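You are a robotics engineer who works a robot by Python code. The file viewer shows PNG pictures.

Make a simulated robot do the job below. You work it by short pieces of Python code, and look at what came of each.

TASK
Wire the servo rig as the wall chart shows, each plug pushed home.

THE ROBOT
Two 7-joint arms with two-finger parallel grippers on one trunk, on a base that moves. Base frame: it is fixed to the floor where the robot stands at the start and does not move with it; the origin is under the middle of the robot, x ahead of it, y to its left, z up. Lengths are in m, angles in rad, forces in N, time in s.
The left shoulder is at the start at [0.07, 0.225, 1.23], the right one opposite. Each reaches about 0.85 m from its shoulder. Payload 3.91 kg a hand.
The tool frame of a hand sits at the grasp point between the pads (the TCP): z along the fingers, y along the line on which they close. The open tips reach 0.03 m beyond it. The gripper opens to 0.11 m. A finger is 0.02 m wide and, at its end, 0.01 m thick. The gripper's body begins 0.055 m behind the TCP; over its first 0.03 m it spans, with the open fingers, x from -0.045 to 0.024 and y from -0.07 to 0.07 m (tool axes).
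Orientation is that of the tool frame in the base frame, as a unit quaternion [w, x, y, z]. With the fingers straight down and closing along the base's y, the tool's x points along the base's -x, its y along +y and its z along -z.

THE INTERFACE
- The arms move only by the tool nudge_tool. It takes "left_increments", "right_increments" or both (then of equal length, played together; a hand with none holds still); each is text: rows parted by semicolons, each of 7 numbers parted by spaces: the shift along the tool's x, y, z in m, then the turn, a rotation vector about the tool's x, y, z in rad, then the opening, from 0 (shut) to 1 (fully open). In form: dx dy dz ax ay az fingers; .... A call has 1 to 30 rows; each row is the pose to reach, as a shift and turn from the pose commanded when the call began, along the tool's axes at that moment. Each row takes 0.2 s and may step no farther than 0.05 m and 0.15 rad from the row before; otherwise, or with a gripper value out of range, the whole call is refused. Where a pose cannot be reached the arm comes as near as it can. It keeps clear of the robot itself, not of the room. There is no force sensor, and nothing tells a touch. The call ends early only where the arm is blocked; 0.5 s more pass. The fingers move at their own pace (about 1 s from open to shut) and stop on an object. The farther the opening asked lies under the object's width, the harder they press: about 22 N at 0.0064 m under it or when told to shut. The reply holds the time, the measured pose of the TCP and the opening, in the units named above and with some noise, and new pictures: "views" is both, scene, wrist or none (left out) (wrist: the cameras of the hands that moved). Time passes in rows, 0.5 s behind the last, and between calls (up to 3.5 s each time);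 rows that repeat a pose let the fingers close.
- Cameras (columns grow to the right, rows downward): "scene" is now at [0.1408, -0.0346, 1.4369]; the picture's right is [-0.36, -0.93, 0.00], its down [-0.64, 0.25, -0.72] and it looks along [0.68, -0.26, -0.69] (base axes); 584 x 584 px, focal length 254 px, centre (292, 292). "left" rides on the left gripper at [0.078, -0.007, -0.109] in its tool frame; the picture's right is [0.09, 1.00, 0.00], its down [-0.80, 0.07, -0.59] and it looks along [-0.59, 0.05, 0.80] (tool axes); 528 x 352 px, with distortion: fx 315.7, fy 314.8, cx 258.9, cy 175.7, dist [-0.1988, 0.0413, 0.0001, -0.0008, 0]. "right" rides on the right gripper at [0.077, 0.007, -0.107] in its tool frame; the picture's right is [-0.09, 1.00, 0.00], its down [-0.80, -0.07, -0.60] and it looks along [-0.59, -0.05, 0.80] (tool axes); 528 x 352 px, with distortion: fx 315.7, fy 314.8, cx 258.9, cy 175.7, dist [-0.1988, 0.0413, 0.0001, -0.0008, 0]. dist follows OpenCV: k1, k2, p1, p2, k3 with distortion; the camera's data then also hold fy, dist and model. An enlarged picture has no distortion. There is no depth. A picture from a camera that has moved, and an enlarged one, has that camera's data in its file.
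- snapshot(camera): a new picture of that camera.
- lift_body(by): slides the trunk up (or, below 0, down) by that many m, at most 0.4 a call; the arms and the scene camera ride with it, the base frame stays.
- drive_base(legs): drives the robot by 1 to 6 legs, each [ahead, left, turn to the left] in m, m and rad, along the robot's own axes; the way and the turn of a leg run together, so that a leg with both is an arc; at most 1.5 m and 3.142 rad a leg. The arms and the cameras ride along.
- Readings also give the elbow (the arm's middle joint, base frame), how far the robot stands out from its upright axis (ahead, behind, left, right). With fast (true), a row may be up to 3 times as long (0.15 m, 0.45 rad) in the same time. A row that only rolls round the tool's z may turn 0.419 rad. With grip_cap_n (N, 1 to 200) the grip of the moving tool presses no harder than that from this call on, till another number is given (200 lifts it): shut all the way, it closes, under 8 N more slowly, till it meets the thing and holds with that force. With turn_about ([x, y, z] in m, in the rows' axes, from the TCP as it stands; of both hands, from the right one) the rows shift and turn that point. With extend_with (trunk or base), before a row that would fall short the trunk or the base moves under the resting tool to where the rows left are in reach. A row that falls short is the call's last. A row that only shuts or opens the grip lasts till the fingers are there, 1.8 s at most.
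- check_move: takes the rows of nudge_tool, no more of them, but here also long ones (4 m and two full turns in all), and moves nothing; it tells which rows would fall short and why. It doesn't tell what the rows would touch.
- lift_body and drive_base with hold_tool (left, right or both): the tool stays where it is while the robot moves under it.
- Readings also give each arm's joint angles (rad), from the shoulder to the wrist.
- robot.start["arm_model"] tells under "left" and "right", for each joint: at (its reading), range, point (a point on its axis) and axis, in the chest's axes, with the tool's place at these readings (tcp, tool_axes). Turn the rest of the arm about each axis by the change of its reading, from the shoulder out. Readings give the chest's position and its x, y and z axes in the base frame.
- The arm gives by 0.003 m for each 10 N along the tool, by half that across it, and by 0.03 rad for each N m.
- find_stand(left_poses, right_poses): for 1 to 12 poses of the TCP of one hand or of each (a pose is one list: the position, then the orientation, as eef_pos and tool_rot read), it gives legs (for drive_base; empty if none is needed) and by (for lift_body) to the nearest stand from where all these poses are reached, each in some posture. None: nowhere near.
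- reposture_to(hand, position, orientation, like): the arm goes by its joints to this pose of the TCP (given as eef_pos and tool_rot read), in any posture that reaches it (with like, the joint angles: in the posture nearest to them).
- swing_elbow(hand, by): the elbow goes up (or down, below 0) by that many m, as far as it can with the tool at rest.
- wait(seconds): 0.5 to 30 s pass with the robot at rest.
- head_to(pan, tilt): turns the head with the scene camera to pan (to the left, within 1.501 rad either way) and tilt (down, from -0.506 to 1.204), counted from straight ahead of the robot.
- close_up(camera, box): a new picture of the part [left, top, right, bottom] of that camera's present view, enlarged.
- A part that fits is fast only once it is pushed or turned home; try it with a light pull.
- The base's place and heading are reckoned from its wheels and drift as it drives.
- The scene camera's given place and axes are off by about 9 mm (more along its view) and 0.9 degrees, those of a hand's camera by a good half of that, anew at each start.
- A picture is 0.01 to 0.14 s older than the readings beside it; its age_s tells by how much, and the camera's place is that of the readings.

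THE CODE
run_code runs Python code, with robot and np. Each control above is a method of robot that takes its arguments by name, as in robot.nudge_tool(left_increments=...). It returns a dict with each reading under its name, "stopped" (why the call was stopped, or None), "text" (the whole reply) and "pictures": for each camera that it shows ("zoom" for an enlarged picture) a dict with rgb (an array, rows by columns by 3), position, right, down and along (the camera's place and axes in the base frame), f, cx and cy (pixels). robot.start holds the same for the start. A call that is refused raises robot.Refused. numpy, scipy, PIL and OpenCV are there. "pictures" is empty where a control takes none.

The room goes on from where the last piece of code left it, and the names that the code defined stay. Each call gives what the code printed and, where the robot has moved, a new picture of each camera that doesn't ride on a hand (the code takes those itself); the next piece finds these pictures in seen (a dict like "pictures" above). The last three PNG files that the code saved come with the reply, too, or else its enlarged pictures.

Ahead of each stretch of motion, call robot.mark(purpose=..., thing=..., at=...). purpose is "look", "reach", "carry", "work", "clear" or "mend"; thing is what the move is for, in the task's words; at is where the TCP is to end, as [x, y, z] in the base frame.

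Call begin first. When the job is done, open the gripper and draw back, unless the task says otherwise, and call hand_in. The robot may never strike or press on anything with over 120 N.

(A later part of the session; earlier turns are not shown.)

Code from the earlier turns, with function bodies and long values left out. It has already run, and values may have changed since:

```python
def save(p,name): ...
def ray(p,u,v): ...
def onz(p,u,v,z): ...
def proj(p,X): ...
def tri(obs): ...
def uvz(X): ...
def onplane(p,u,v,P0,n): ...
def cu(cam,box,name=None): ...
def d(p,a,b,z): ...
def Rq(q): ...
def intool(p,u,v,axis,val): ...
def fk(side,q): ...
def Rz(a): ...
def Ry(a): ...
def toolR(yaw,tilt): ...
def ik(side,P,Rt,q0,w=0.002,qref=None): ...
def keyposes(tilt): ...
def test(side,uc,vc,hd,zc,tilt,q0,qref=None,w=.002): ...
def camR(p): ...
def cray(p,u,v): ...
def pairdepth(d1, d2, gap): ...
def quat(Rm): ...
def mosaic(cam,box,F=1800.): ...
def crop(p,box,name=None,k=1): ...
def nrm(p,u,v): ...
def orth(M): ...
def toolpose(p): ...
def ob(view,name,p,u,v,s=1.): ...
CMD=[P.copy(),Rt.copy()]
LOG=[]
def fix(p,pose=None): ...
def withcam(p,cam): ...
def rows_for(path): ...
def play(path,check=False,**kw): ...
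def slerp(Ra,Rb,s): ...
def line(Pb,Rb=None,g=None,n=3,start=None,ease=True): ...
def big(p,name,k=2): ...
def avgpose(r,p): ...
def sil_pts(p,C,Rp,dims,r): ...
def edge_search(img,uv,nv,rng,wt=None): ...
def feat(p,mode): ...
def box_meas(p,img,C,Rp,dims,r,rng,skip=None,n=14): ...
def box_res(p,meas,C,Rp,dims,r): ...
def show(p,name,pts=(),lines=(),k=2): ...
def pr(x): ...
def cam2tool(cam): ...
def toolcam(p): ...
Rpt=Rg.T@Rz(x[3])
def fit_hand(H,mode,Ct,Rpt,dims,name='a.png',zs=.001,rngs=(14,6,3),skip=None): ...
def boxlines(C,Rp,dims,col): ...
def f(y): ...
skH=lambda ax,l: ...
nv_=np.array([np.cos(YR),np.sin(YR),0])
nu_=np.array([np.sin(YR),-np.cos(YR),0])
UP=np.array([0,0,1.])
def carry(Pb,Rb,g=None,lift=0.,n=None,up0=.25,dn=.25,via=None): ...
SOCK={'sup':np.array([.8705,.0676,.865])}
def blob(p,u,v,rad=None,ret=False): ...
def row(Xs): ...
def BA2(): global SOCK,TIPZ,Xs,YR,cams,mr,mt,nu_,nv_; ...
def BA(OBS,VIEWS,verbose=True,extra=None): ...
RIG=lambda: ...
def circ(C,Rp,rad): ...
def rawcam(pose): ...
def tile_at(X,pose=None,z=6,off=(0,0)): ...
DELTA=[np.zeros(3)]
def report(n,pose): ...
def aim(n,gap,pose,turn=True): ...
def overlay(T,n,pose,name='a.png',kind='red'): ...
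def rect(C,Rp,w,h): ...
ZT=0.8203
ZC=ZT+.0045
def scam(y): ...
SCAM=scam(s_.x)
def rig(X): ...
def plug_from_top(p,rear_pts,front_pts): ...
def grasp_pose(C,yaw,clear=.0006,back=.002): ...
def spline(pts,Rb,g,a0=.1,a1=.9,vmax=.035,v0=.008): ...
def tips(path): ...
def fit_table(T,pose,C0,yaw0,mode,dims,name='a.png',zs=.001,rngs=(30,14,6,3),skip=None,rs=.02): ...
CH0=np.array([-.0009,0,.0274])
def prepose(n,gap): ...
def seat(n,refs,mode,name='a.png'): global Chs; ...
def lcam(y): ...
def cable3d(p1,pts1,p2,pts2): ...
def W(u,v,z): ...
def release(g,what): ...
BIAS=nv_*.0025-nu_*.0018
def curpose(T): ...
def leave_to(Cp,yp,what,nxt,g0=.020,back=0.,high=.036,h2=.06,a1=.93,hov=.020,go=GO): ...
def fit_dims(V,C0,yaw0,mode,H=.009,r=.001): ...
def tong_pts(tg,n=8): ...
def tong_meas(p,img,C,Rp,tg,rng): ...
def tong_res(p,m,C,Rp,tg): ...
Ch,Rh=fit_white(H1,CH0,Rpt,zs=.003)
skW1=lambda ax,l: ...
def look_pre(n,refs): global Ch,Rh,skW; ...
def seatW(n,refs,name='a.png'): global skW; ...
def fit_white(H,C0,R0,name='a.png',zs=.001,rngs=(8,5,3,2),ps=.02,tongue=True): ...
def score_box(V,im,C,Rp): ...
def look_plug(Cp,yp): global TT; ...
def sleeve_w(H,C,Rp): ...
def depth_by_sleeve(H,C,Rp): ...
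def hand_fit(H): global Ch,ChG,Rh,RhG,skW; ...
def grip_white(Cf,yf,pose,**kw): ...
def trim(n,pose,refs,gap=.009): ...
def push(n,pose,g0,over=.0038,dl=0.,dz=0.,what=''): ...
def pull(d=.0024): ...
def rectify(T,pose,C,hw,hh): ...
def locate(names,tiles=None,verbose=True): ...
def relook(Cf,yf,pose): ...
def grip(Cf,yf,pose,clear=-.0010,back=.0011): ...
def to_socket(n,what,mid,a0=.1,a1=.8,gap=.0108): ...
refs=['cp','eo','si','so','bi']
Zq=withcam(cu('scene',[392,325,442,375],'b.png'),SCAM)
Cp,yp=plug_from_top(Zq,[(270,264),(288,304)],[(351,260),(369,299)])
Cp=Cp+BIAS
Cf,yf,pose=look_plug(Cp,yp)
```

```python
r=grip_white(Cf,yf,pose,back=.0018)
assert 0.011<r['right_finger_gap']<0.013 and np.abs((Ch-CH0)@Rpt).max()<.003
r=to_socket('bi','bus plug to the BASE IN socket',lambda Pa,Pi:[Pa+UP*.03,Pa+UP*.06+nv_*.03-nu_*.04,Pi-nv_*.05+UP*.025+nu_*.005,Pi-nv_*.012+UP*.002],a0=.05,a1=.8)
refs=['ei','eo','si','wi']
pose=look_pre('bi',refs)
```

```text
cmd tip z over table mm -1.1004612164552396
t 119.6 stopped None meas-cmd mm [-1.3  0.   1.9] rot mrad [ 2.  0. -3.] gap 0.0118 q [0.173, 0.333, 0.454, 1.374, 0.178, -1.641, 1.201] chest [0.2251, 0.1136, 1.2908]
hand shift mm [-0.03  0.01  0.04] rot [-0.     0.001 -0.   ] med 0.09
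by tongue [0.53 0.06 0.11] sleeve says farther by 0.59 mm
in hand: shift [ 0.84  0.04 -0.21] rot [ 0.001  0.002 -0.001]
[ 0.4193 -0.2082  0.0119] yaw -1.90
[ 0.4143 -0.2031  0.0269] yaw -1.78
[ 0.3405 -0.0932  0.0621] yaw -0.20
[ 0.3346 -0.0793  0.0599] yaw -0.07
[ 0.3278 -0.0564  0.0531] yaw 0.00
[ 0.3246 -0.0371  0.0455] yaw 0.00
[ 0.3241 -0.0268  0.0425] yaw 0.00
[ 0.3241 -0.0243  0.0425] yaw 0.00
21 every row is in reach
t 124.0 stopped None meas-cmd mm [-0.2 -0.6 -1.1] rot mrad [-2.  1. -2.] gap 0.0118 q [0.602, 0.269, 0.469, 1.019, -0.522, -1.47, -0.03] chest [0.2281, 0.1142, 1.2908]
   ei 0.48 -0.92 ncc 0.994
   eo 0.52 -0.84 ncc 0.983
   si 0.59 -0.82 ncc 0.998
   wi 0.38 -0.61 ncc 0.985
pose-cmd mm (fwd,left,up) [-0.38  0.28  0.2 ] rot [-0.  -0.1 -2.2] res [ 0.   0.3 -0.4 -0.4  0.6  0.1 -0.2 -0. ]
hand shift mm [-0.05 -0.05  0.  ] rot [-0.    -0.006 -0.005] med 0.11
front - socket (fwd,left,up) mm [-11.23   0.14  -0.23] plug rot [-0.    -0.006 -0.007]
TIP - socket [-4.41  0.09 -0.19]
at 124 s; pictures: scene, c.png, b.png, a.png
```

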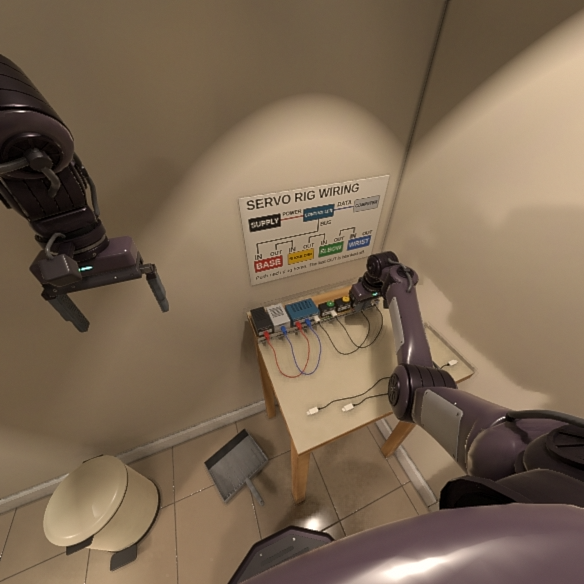

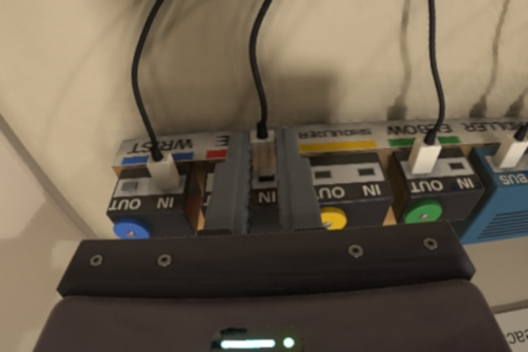

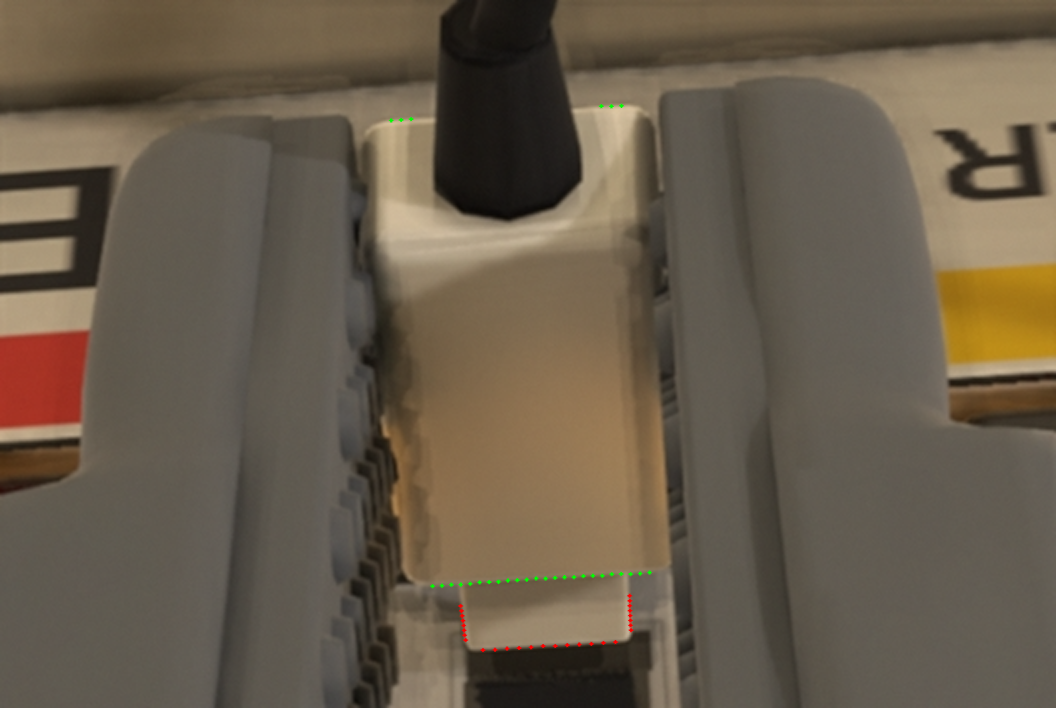

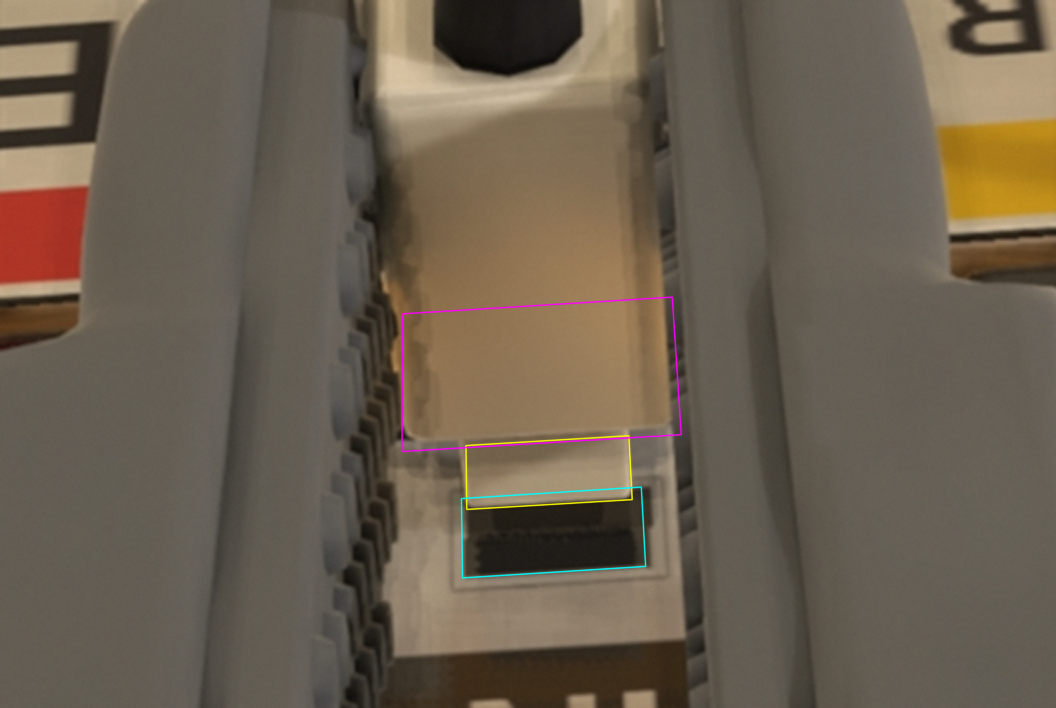

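```python
r=push('bi',pose,.0095,over=.0040,dl=.0002,what='the bus plug in BASE IN')
pose,e=seatW('bi',refs)
if abs(e[0]*.68+e[2]*.73)<.35 and e[0]>-1.5:
    r=pull(.0028);pose,e=seatW('bi',refs,name='b.png')
Zq=withcam(cu('scene',[295,370,365,440],'c.png'),SCAM)
```

```text
t 126.0 stopped None meas-cmd mm [-4.8 -1.1  0.7] rot mrad [-3. 13. -4.] gap 0.0118 q [0.661, 0.295, 0.419, 0.922, -0.487, -1.445, -0.035] chest [0.2239, 0.1134, 1.2889]
pose-cmd mm (fwd,left,up) [-4.7   0.21  1.02] rot [ 0.9  6.3 -4.2] res [ 0.3  0.2 -0.9 -0.1  0.6  0.  -0.2 -0.1]
hand shift mm [-0.03  0.    0.  ] rot [-0.001 -0.002  0.001] med 0.01
front - socket [-0.52  0.13  0.73] across the view 0.18 chest lean 0.0019
t 126.6 stopped None meas-cmd mm [2.3 0.1 0.5] rot mrad [-2.  1. -4.] gap 0.0118 q [0.635, 0.284, 0.442, 0.969, -0.503, -1.45, -0.031] chest [0.2284, 0.1134, 1.2905]
pose-cmd mm (fwd,left,up) [2.47 0.28 0.97] rot [-1.4  0.3 -2.6] res [ 0.1  0.1 -0.7  0.1  0.8 -0.3 -0.2  0.1]
hand shift mm [-0.03  0.    0.  ] rot [-0.001 -0.001  0.002] med 0.01
front - socket [-0.69  0.18  0.77] across the view 0.09 chest lean 0.0051
at 127 s; pictures: scene, a.png, b.png, c.png
```

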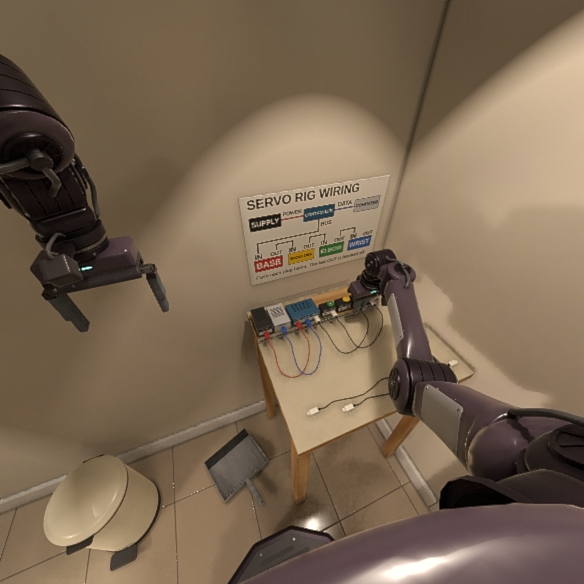

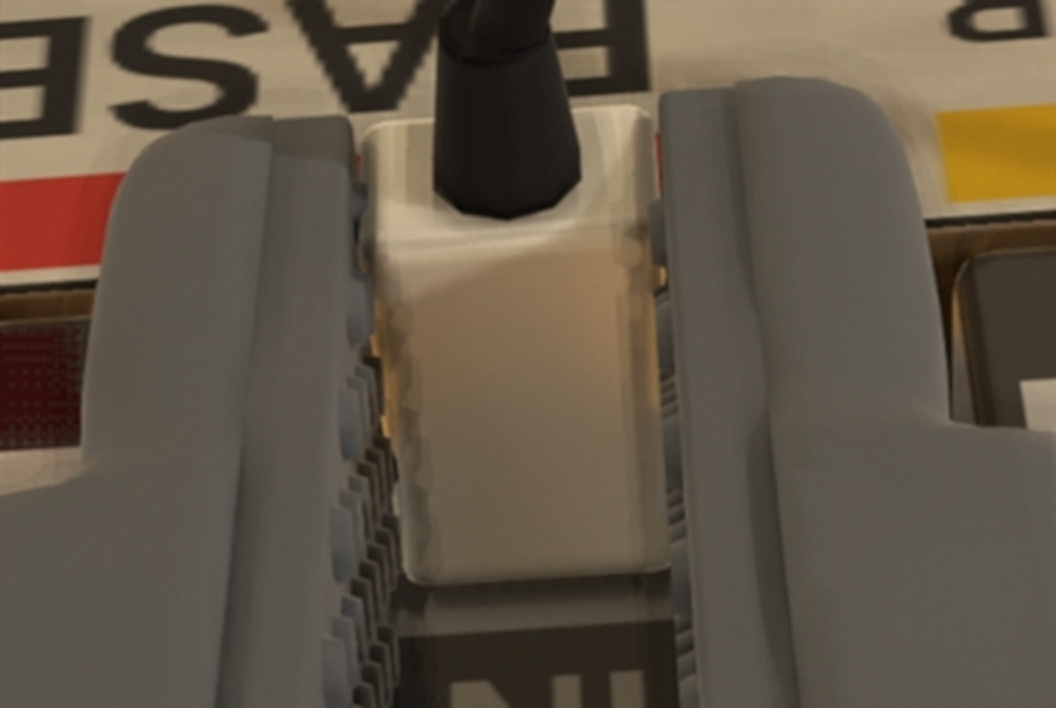

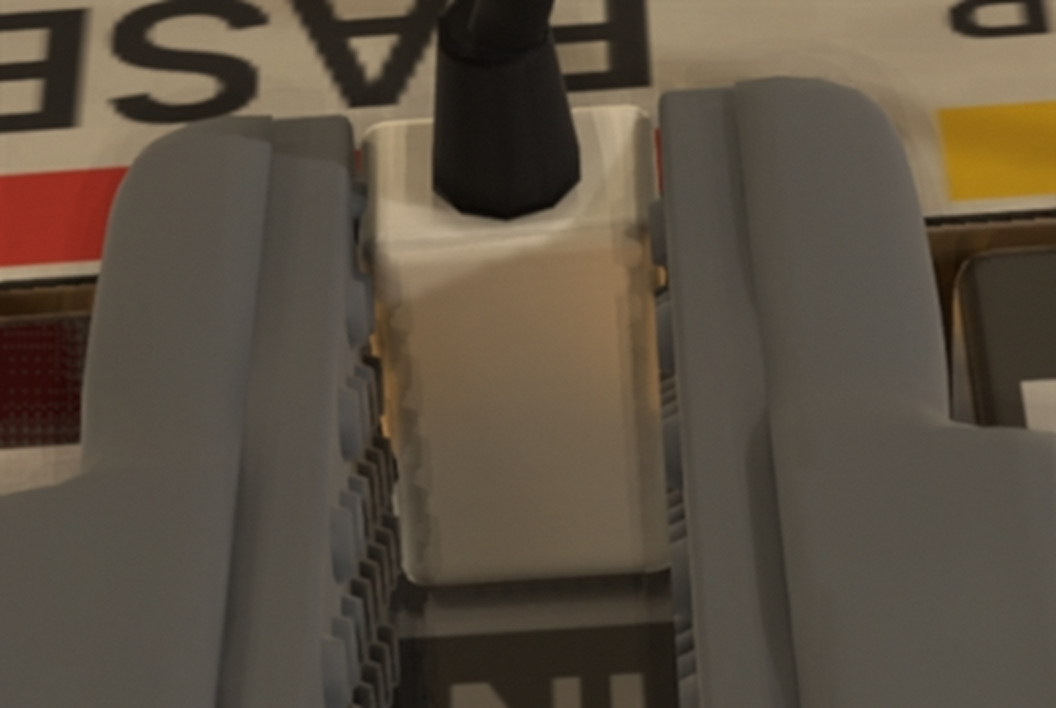

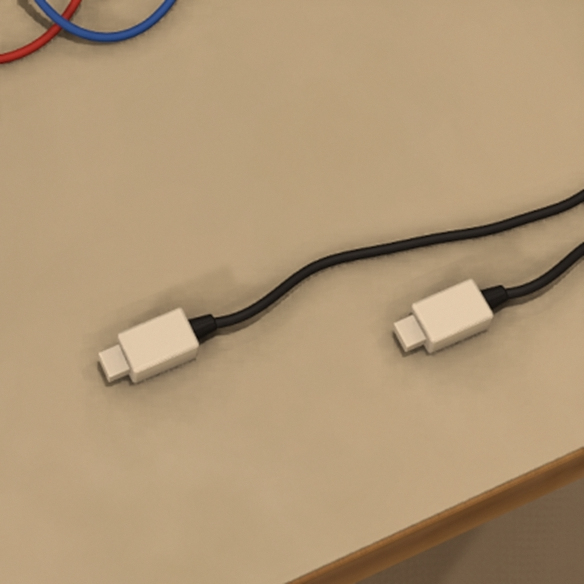

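```python
Cp,yp=plug_from_top(Zq,[(181,309),(198,342)],[(118,338),(134,372)]);Cp=Cp+BIAS
C4,y4=plug_from_top(Zq,[(471,279),(491,313)],[(412,307),(430,341)]);C4=C4+BIAS
r=leave_to(Cp,yp,'bus plug in BASE IN','third bus cable, left plug',h2=.055)
Cf,yf,pose=look_plug(Cp,yp)
```

```text
plug [ 0.0437 -0.2591  0.0045] len 0.0215 yaw rel 1.604
plug [ 0.1302 -0.2845  0.0045] len 0.0214 yaw rel 1.593
[ 0.3234 -0.0144  0.0537] yaw 0.00
[ 0.3144 -0.0273  0.0682] yaw 0.02
[ 0.2911 -0.0515  0.0742] yaw 0.14
[ 0.0811 -0.2249  0.0614] yaw 1.48
[ 0.0573 -0.2452  0.0485] yaw 1.59
[ 0.0458 -0.2549  0.0332] yaw 1.60
[ 0.0439 -0.2566  0.0226] yaw 1.60
16 every row is in reach
t 127.7 stopped None meas-cmd mm [-0.6  0.2 -0.8] rot mrad [-1. -1. -4.] gap 0.0201 q [0.635, 0.284, 0.44, 0.965, -0.501, -1.449, -0.031] chest [0.2277, 0.1145, 1.2905]
t 134.2 stopped None meas-cmd mm [-1.4 -1.   0.7] rot mrad [ 1.  0. -2.] gap 0.0262 q [0.855, 1.019, -1.267, 1.948, -1.236, -0.3, 0.724] chest [0.2262, 0.1137, 1.2903]
[np.float32(14.5), np.float32(14.5), np.float32(14.5), np.float32(10.2), np.float32(10.2)]
table fit shift mm [ 0.04  0.22 -0.25] rot [-0.    -0.016  0.   ] med px 0.10
plug at [ 0.0435 -0.2562  0.0033] yaw 1.570
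at 134 s; pictures: scene, c.png, a.png
```

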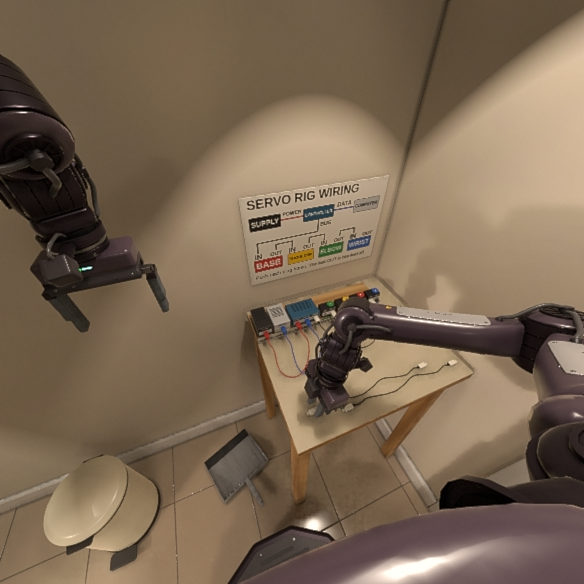

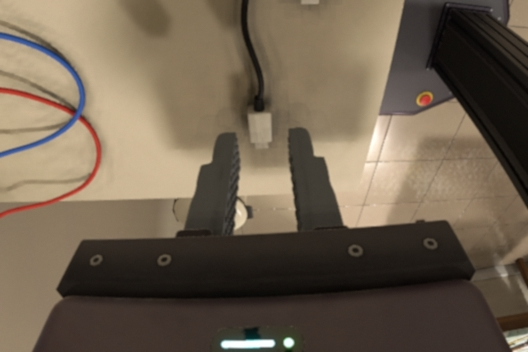

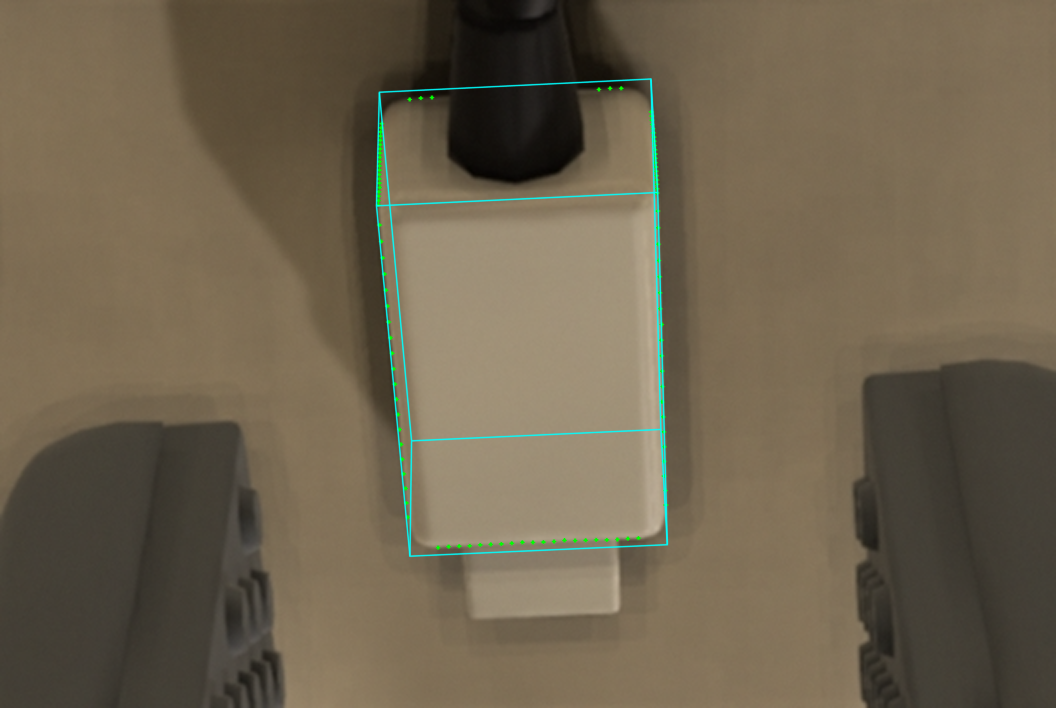

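```python
print(rig(r['right_elbow']),r['stands out'])
r=grip_white(Cf,yf,pose,back=.0018,clear=-.0006)
assert 0.011<r['right_finger_gap']<0.013 and np.abs((Ch-CH0)@Rpt).max()<.003 and ((Ch-CH0)@Rpt)[0]>-.0015
r=to_socket('si','bus plug to the SHOULDER IN socket',lambda Pa,Pi:[Pa+UP*.03,Pa+UP*.07+nv_*.04+nu_*.07,Pi-nv_*.06+UP*.04-nu_*.005,Pi-nv_*.012+UP*.003],a0=.04,a1=.8)
print(rig(r['right_elbow']),r['stands out'])
refs=['cb','ei','bi','bo','wi']
pose=look_pre('si',refs)
```

```text
[ 0.3263 -0.4365  0.3591] [0.555, 0.265, 0.402, 0.545]
cmd tip z over table mm -1.7132545688246514
t 135.7 stopped None meas-cmd mm [-0.2  0.3  1.6] rot mrad [ 0. -2.  1.] gap 0.012 q [0.82, 1.002, -1.281, 1.892, -1.18, -0.321, 0.698] chest [0.2261, 0.1137, 1.2903]
hand shift mm [ 0.03  0.   -0.03] rot [ 0. -0. -0.] med 0.06
by tongue [ 1.05  0.05 -0.25] sleeve says farther by -0.02 mm
in hand: shift [ 1.15  0.05 -0.35] rot [ 0.001 -0.002 -0.002]
[ 0.0473 -0.2539  0.0116] yaw 1.57
[ 0.0587 -0.2465  0.0299] yaw 1.49
[ 0.2253 -0.1102  0.0738] yaw 0.13
[ 0.2452 -0.0854  0.0687] yaw 0.00
[ 0.2596 -0.0568  0.057 ] yaw 0.00
[ 0.2643 -0.0374  0.0469] yaw 0.00
[ 0.265  -0.0271  0.0426] yaw 0.00
[ 0.265  -0.0246  0.0426] yaw 0.00
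19 every row is in reach
t 139.8 stopped None meas-cmd mm [1.  0.4 0.2] rot mrad [-1. -1.  5.] gap 0.012 q [1.091, 0.81, -1.133, 0.948, -1.213, -0.305, 1.525] chest [0.2284, 0.1126, 1.287]
[ 0.288  -0.3733  0.3752] [0.644, 0.265, 0.402, 0.505]
   cb -0.40 -0.40 ncc 0.973
   ei -0.09 -0.46 ncc 0.990
   bi 0.07 -0.83 ncc 0.980
   bo 0.35 -0.95 ncc 0.989
   wi 0.62 -1.02 ncc 0.993
pose-cmd mm (fwd,left,up) [ 1.12 -0.07  0.35] rot [-1.1 -1.1  2.5] res [-1.3  0.5  4.  -0.6 -2.1 -0.1  0.1  0.4  0.7 -0.1]
hand shift mm [-0.01  0.05  0.  ] rot [-0.002 -0.004  0.006] med 0.14
front - socket (fwd,left,up) mm [-9.67  0.06 -0.09] plug rot [-0.003 -0.005  0.008]
TIP - socket [-2.85  0.12 -0.06]
at 140 s; pictures: scene, c.png, b.png, a.png
```

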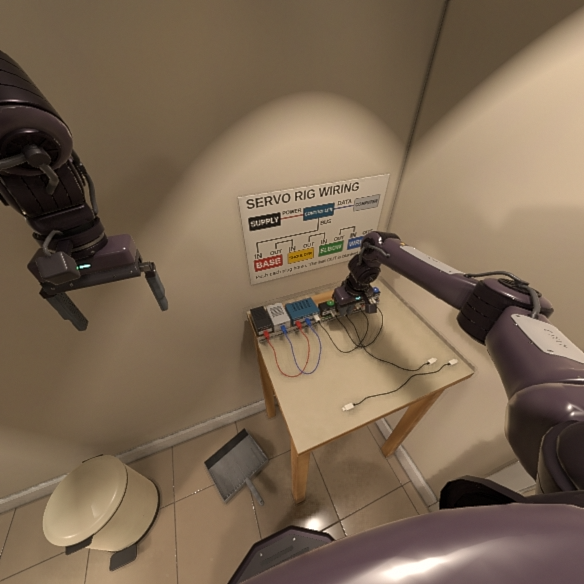

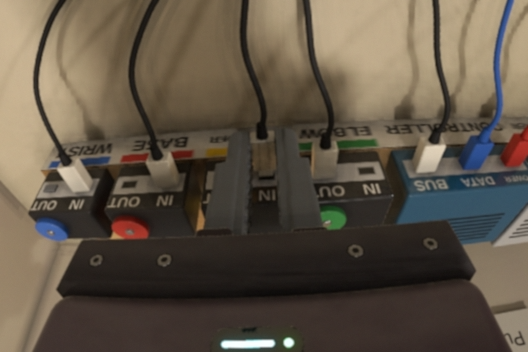

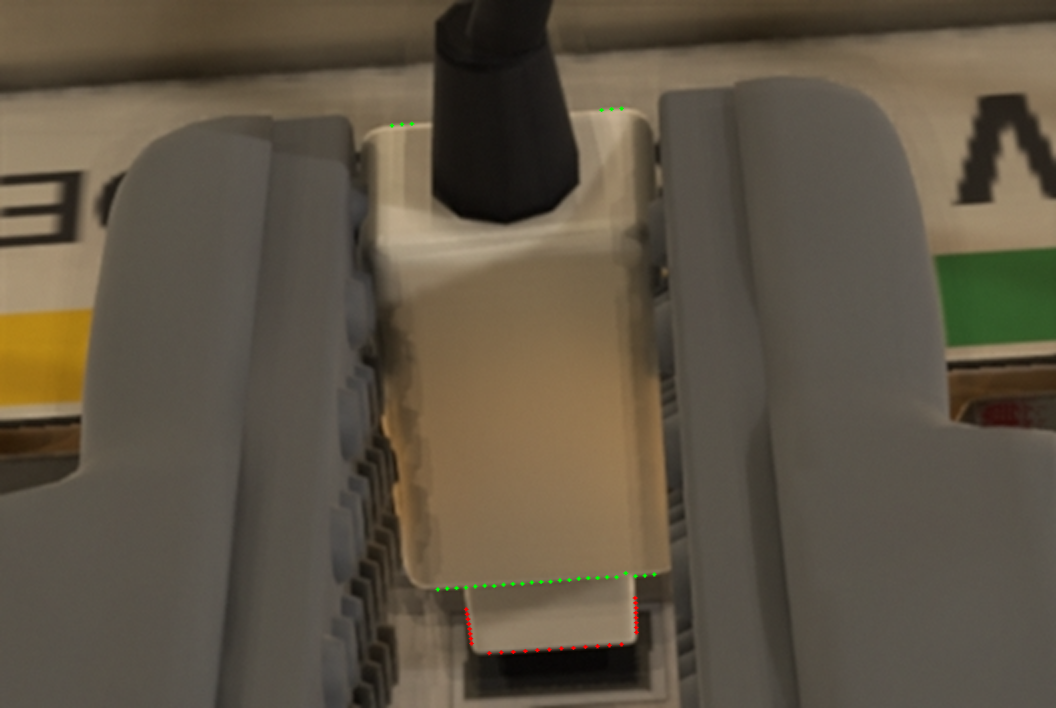

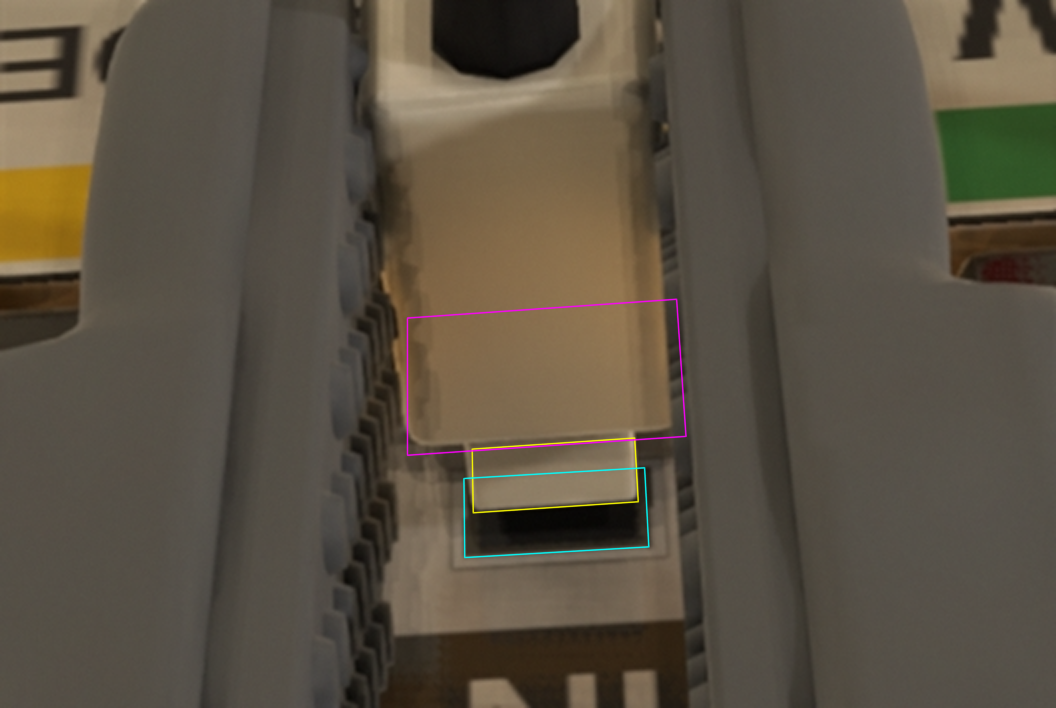

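```python
r=push('si',pose,.0088,over=.0048,dl=.0001,what='the bus plug in SHOULDER IN')
pose,e=seatW('si',refs)
if abs(e[0]*.68+e[2]*.73)<.35 and e[0]>-1.5:
    r=pull(.0030);pose,e=seatW('si',refs,name='b.png')
Zq=withcam(cu('scene',[412,335,462,385],'c.png'),SCAM)
```

```text
t 141.8 stopped None meas-cmd mm [-3.2 -1.2  0.5] rot mrad [-3.  7. -3.] gap 0.012 q [1.129, 0.747, -1.148, 0.833, -1.22, -0.3, 1.484] chest [0.2258, 0.1136, 1.2874]
pose-cmd mm (fwd,left,up) [-3.9  -0.1   0.95] rot [-2.7  4.  -1.9] res [-1.4 -0.2  3.9  0.1 -1.2 -0.   0.   0.3  0.3 -0.2]
hand shift mm [-0.03 -0.    0.  ] rot [ 0.001 -0.002 -0.005] med 0.01
front - socket [-0.39 -0.11  0.53] across the view 0.13 chest lean 0.0025
t 142.5 stopped None meas-cmd mm [ 3.3 -0.1  0.3] rot mrad [-1. -1. -1.] gap 0.012 q [1.112, 0.773, -1.138, 0.883, -1.211, -0.307, 1.503] chest [0.2281, 0.1131, 1.2857]
pose-cmd mm (fwd,left,up) [ 2.77 -0.15  0.85] rot [-2.6 -1.  -1.7] res [-1.6  0.2  4.4 -0.3 -1.1  0.2 -0.1 -0.2  0.5  0.2]
hand shift mm [-0.02 -0.    0.  ] rot [ 0.001 -0.001 -0.004] med 0.02
front - socket [-0.48 -0.15  0.51] across the view 0.05 chest lean 0.0046
at 142 s; pictures: scene, a.png, b.png, c.png
```

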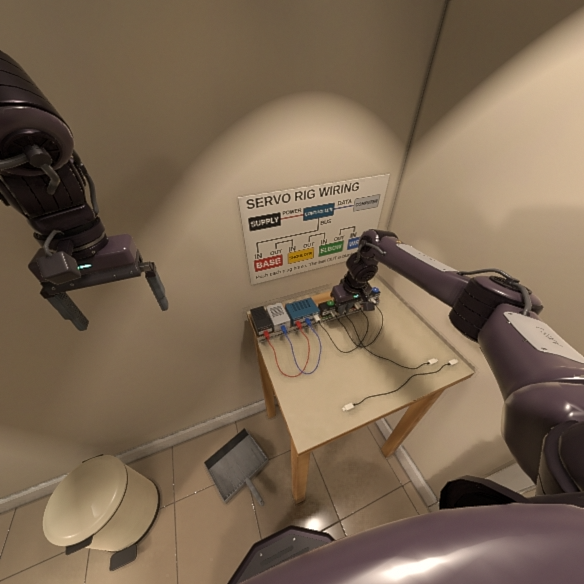

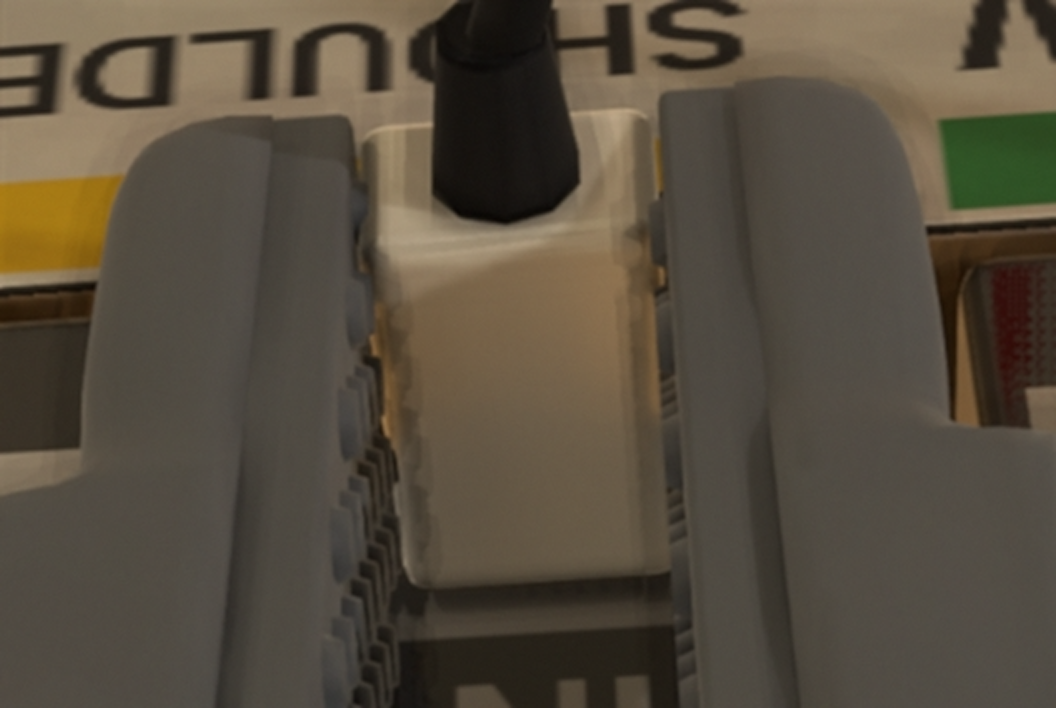

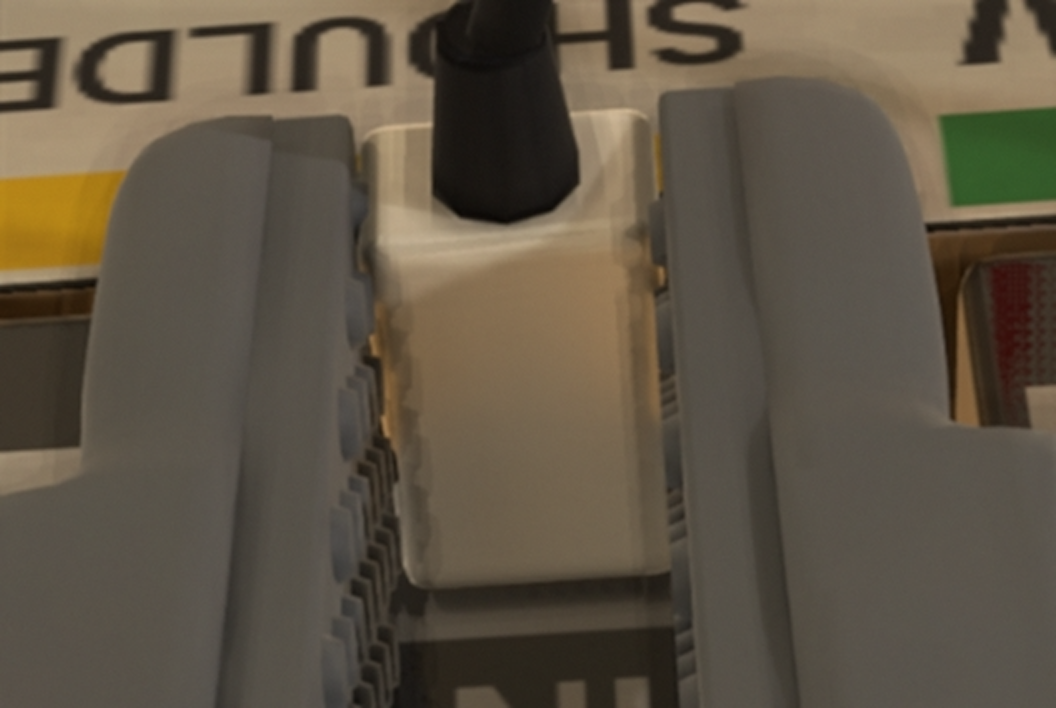

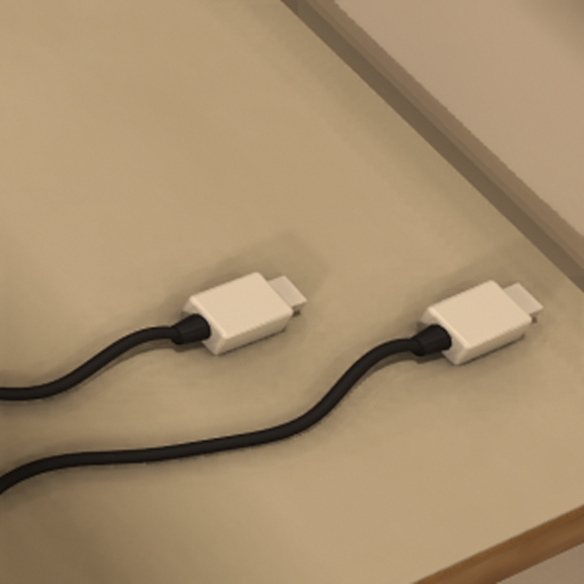

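```python
Cp,yp=plug_from_top(Zq,[(188,299),(223,337)],[(258,272),(292,307)]);Cp=Cp+BIAS
print([rig(onz(Zq,*q,ZT+.0015)) for q in[(200,447),(300,425),(350,375),(400,346)]])
r=leave_to(Cp,yp,'bus plug in SHOULDER IN','third bus cable, right plug',h2=.055)
print(rig(r['right_elbow']),r['stands out'])
Cf,yf,pose=look_plug(Cp,yp)
```

```text
plug [ 0.4292 -0.26    0.0045] len 0.0225 yaw rel -1.580
[array([ 0.3955, -0.2847,  0.0015]), array([ 0.4228, -0.2893,  0.0015]), array([ 0.445 , -0.2834,  0.0015]), array([ 0.4631, -0.2819,  0.0015])]
[ 0.2654 -0.0148  0.0541] yaw 0.00
[ 0.2719 -0.0302  0.0692] yaw -0.03
[ 0.2866 -0.0562  0.0747] yaw -0.16
[ 0.4004 -0.2195  0.0622] yaw -1.40
[ 0.4154 -0.2421  0.0499] yaw -1.54
[ 0.424  -0.2553  0.0336] yaw -1.58
[ 0.4254 -0.2575  0.0226] yaw -1.58
15 every row is in reach
t 144.1 stopped None meas-cmd mm [ 0.7 -1.5 -0.8] rot mrad [-1.  1. -3.] gap 0.0204 q [1.112, 0.773, -1.138, 0.88, -1.211, -0.305, 1.501] chest [0.2283, 0.1133, 1.2857]
t 147.7 stopped None meas-cmd mm [-0.1  2.2  0.6] rot mrad [ 5.  4. -1.] gap 0.026 q [0.068, 1.201, -0.168, 1.424, -1.389, -0.559, 2.993] chest [0.2275, 0.113, 1.289]
[ 0.3603 -0.5432  0.359 ] [0.555, 0.265, 0.401, 0.6]
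[np.float32(17.7), np.float32(17.7), np.float32(11.9), np.float32(11.9), np.float32(11.9)]
table fit shift mm [ 0.   -0.08 -0.12] rot [-0.001 -0.008 -0.001] med px 0.08
plug at [ 0.4258 -0.2588  0.0033] yaw -1.604
at 148 s; pictures: scene, c.png, a.png
```

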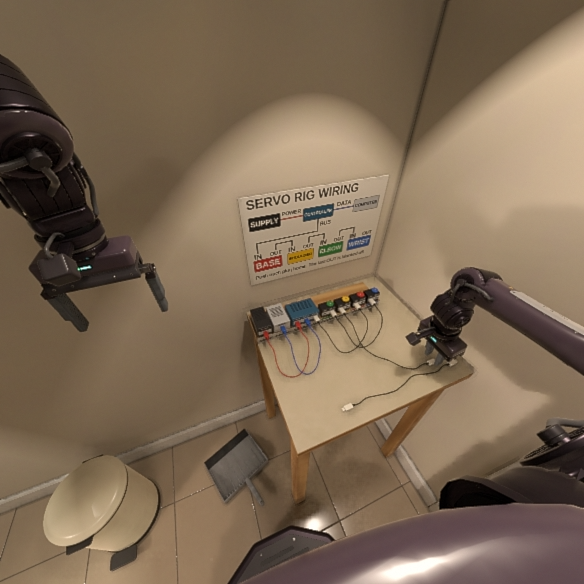

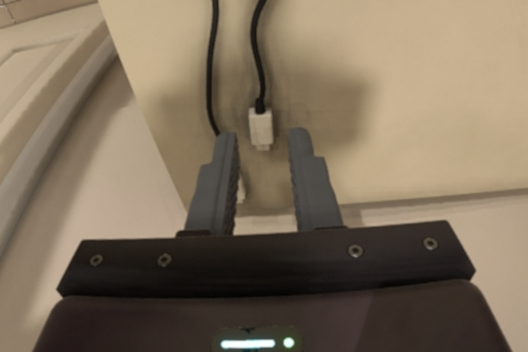

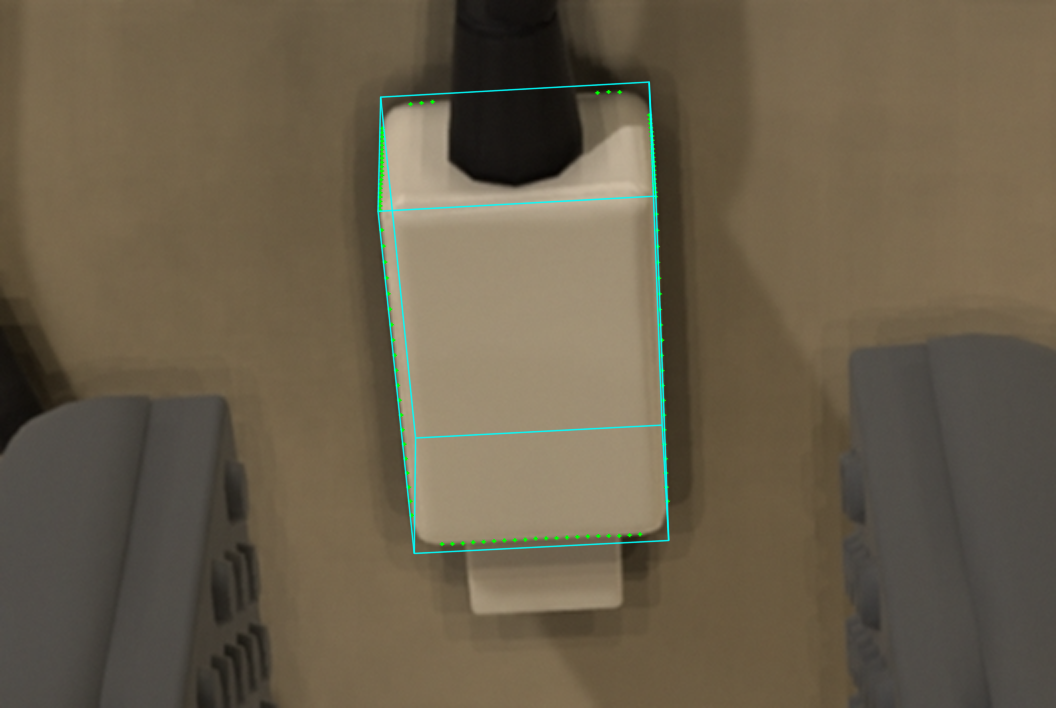

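```python
Cc=np.array(r['chest position']);Rc=np.array(r['chest axes']).T
q,e=ik('right',Rc.T@(CMD[0]-Cc),Rc.T@CMD[1],[0.173,0.344,0.457,1.424,0.166,-1.695,1.19]);el=rig(Rc@fk('right',q)[2][3]+Cc);print(q,el)
robot.mark(purpose='reach',thing='third bus cable, right plug (elbow down for reach)',at=[float(v) for v in CMD[0]])
r=robot.swing_elbow(hand='right',by=float(el[2]-rig(r['right_elbow'])[2]+.005));LOG.append((CMD[0].copy(),CMD[1].copy(),r))
print(r['time'],r['stopped'],r['right_joint angles'],(np.array(r['right_eef_pos'])-CMD[0])@RIG()*1000,rig(r['right_elbow']))
Cf,yf,pose=look_plug(Cf*[1,1,0]+[0,0,ZC],yf)
```

```text
[ 0.0412  0.2402  0.6445  1.6081  0.0025 -1.6563  0.9078] [ 0.1628 -0.5396  0.1811]
148.4 None [0.033, 1.136, -0.054, 1.414, -1.438, -0.632, 2.957] [-0.3457  0.3373  1.537 ] [ 0.3503 -0.5505  0.3393]
[np.float32(17.8), np.float32(17.8), np.float32(17.8), np.float32(9.9), np.float32(12.2)]
table fit shift mm [ 0.02 -0.01  0.04] rot [-0.    -0.006 -0.001] med px 0.07
plug at [ 0.4267 -0.2585  0.0039] yaw -1.604
at 148 s; pictures: scene, a.png
```

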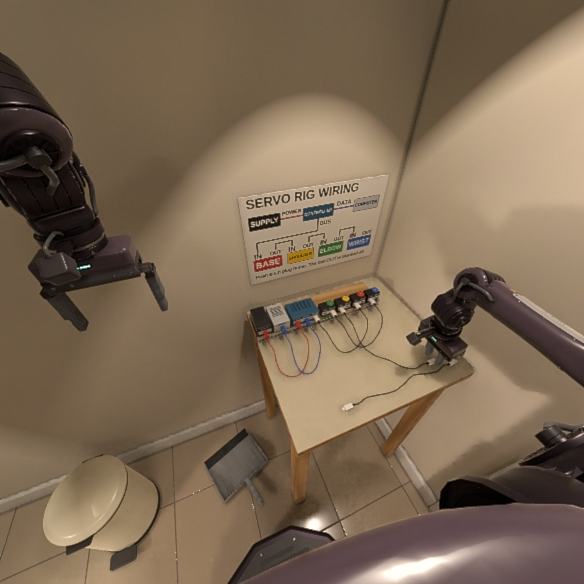

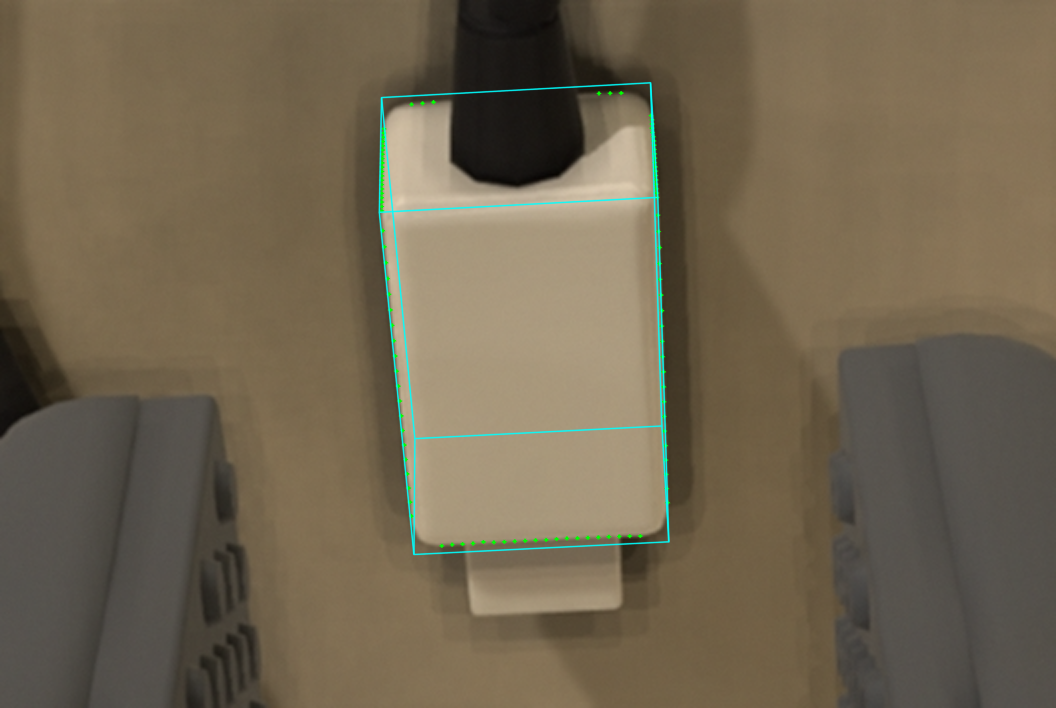

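```python
Rw=RIG()@Rpt.T
for gp in(.02,.011,-.004):
    Pw=SOCK['bo']-nv_*gp-Rw@(CH0+Rpt[:,0]*.012)
    for q0 in([1.112,0.773,-1.138,0.88,-1.211,-0.305,1.501],[1.0,.75,-.7,.6,-1.3,-.55,1.2],[.68,.35,.52,.87,-.35,-1.43,-.29]):
        q,e=ik('right',Rc.T@(Pw-Cc),Rc.T@Rw,q0);print(gp,q.round(2),round(e,4))
r=grip_white(Cf,yf,pose,back=.0018,clear=-.0006)
print(r['right_finger_gap'])
```

```text
0.02 [ 1.14  0.82 -1.17  0.68 -1.18 -0.19  1.28] 0.0
0.02 [ 0.99  0.76 -0.7   0.63 -1.24 -0.49  1.09] 0.0
0.02 [ 0.61  0.28  0.51  1.   -0.34 -1.48 -0.25] 0.0
0.011 [ 1.17  0.77 -1.19  0.58 -1.18 -0.17  1.25] 0.0
0.011 [ 1.03  0.73 -0.72  0.54 -1.22 -0.5   1.04] 0.0
0.011 [ 0.65  0.29  0.48  0.94 -0.33 -1.46 -0.25] 0.0
-0.004 [ 1.24  0.65 -1.25  0.36 -1.16 -0.12  1.17] 0.0001
-0.004 [ 1.12  0.64 -0.73  0.35 -1.17 -0.51  0.93] 0.0001
-0.004 [ 0.7   0.31  0.44  0.85 -0.31 -1.42 -0.25] 0.0
cmd tip z over table mm -1.839540635873993
t 150.3 stopped None meas-cmd mm [-1.   0.7  1.9] rot mrad [ 4.  3. -2.] gap 0.0121 q [0.035, 1.105, -0.084, 1.367, -1.374, -0.649, 2.923] chest [0.2249, 0.113, 1.2892]
hand shift mm [-0.04  0.01  0.04] rot [-0.     0.001 -0.001] med 0.06
by tongue [0.38 0.07 0.14] sleeve says farther by 0.65 mm
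in hand: shift [ 0.71  0.05 -0.2 ] rot [-0.     0.003 -0.001]
0.0121
at 150 s; pictures: scene, b.png
```

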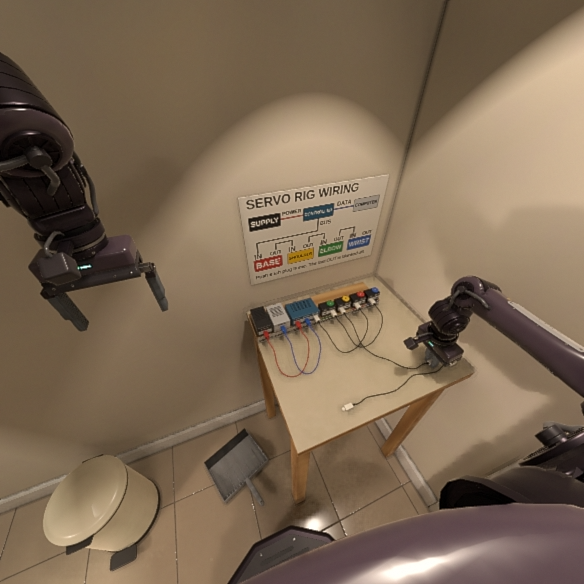

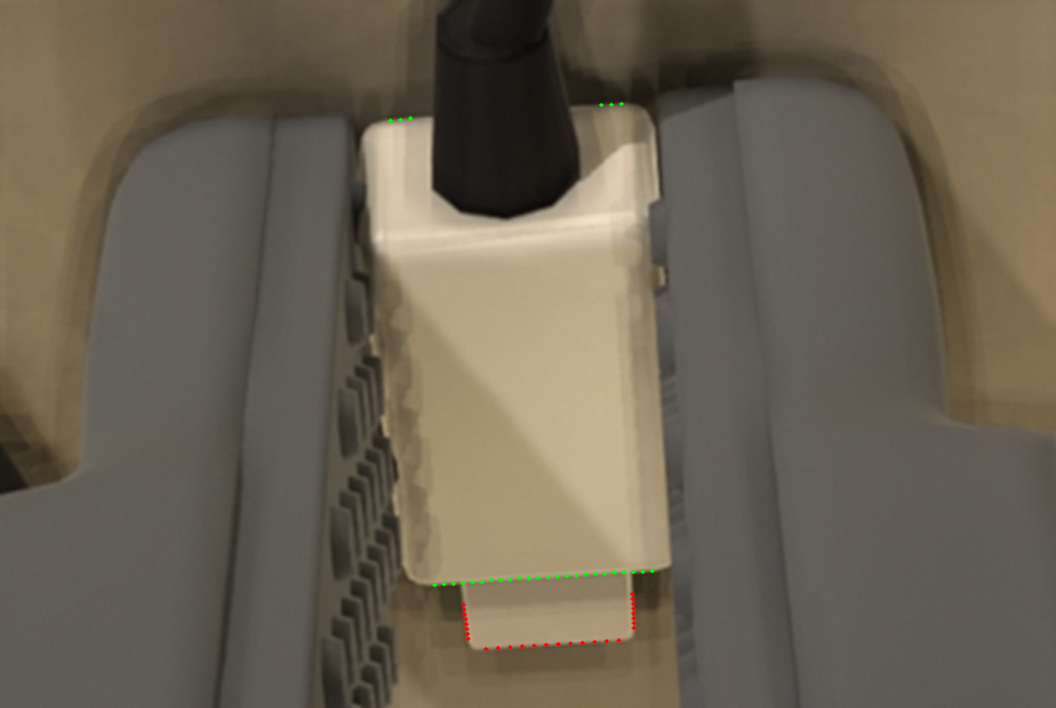

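```python
def to_socket(n,what,mid,a0=.1,a1=.8,gap=.0108,dl=0.):
    Pi,Ri=prepose(n,gap);Pi=Pi-UP*.0005-nu_*dl;Pa=CMD[0];Pe=Pi-nv_*.004
    path=spline([Pa]+mid(Pa,Pe)+[Pe],Ri,0.,a0=a0,a1=a1)+[(Pi-nv_*s,Ri,0.) for s in(.0015,.0004,0)]
    tips(path[:2]+path[-8:-2]);ck=play(path,check=True)['text'];print(len(path),ck);assert ck.startswith('every row')
    robot.mark(purpose='carry',thing=what,at=[float(v) for v in Pi])
    r=play(path,views='wrist');save(r['pictures']['right'],'c.png');DELTA[0]=(np.array(r['right_eef_pos'])-CMD[0])*.6;return r
r=to_socket('bo','bus plug to the BASE OUT socket',lambda Pa,Pi:[Pa+UP*.03,Pa+UP*.065+nv_*.05-nu_*.04,Pi-nv_*.05+UP*.035+nu_*.004,Pi-nv_*.008+UP*.004+nu_*.002],a0=.05,a1=.72,gap=.013,dl=-.0006)
print(rig(r['right_elbow']),r['stands out'])
refs=['eo','si','so']
pose=look_pre('bo',refs)
```

```text
[ 0.4243 -0.2566  0.0117] yaw -1.60
[ 0.4184 -0.2477  0.0288] yaw -1.49
[ 0.3636 -0.1162  0.0702] yaw -0.11
[ 0.3588 -0.0922  0.0683] yaw 0.00
[ 0.3545 -0.0591  0.0586] yaw 0.00
[ 0.3523 -0.0387  0.0481] yaw 0.00
[ 0.3507 -0.0288  0.0425] yaw 0.00
[ 0.3507 -0.0263  0.0425] yaw 0.00
19 every row is in reach
t 154.3 stopped None meas-cmd mm [ 1.4 -1.2 -1.1] rot mrad [-1. -1. -1.] gap 0.0121 q [1.009, 0.749, -0.719, 0.59, -1.22, -0.49, 1.068] chest [0.2275, 0.1139, 1.2892]
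[ 0.276  -0.3692  0.366 ] [0.643, 0.265, 0.402, 0.584]
   eo -0.68 -0.02 ncc 0.986
   si -0.61 -0.14 ncc 0.994
   so -0.59 -0.10 ncc 0.997
pose-cmd mm (fwd,left,up) [ 0.91 -1.35 -0.64] rot [-1.4 -0.4 -0.3] res [-0.2 -0.4  0.7  0.8 -0.5 -0.3]
hand shift mm [-0.01 -0.03  0.  ] rot [-0.001 -0.006 -0.002] med 0.15
front - socket (fwd,left,up) mm [-12.09  -2.04  -1.06] plug rot [-0.002 -0.007 -0.002]
TIP - socket [-5.28 -2.05 -1.02]
at 154 s; pictures: scene, c.png, b.png, a.png
```

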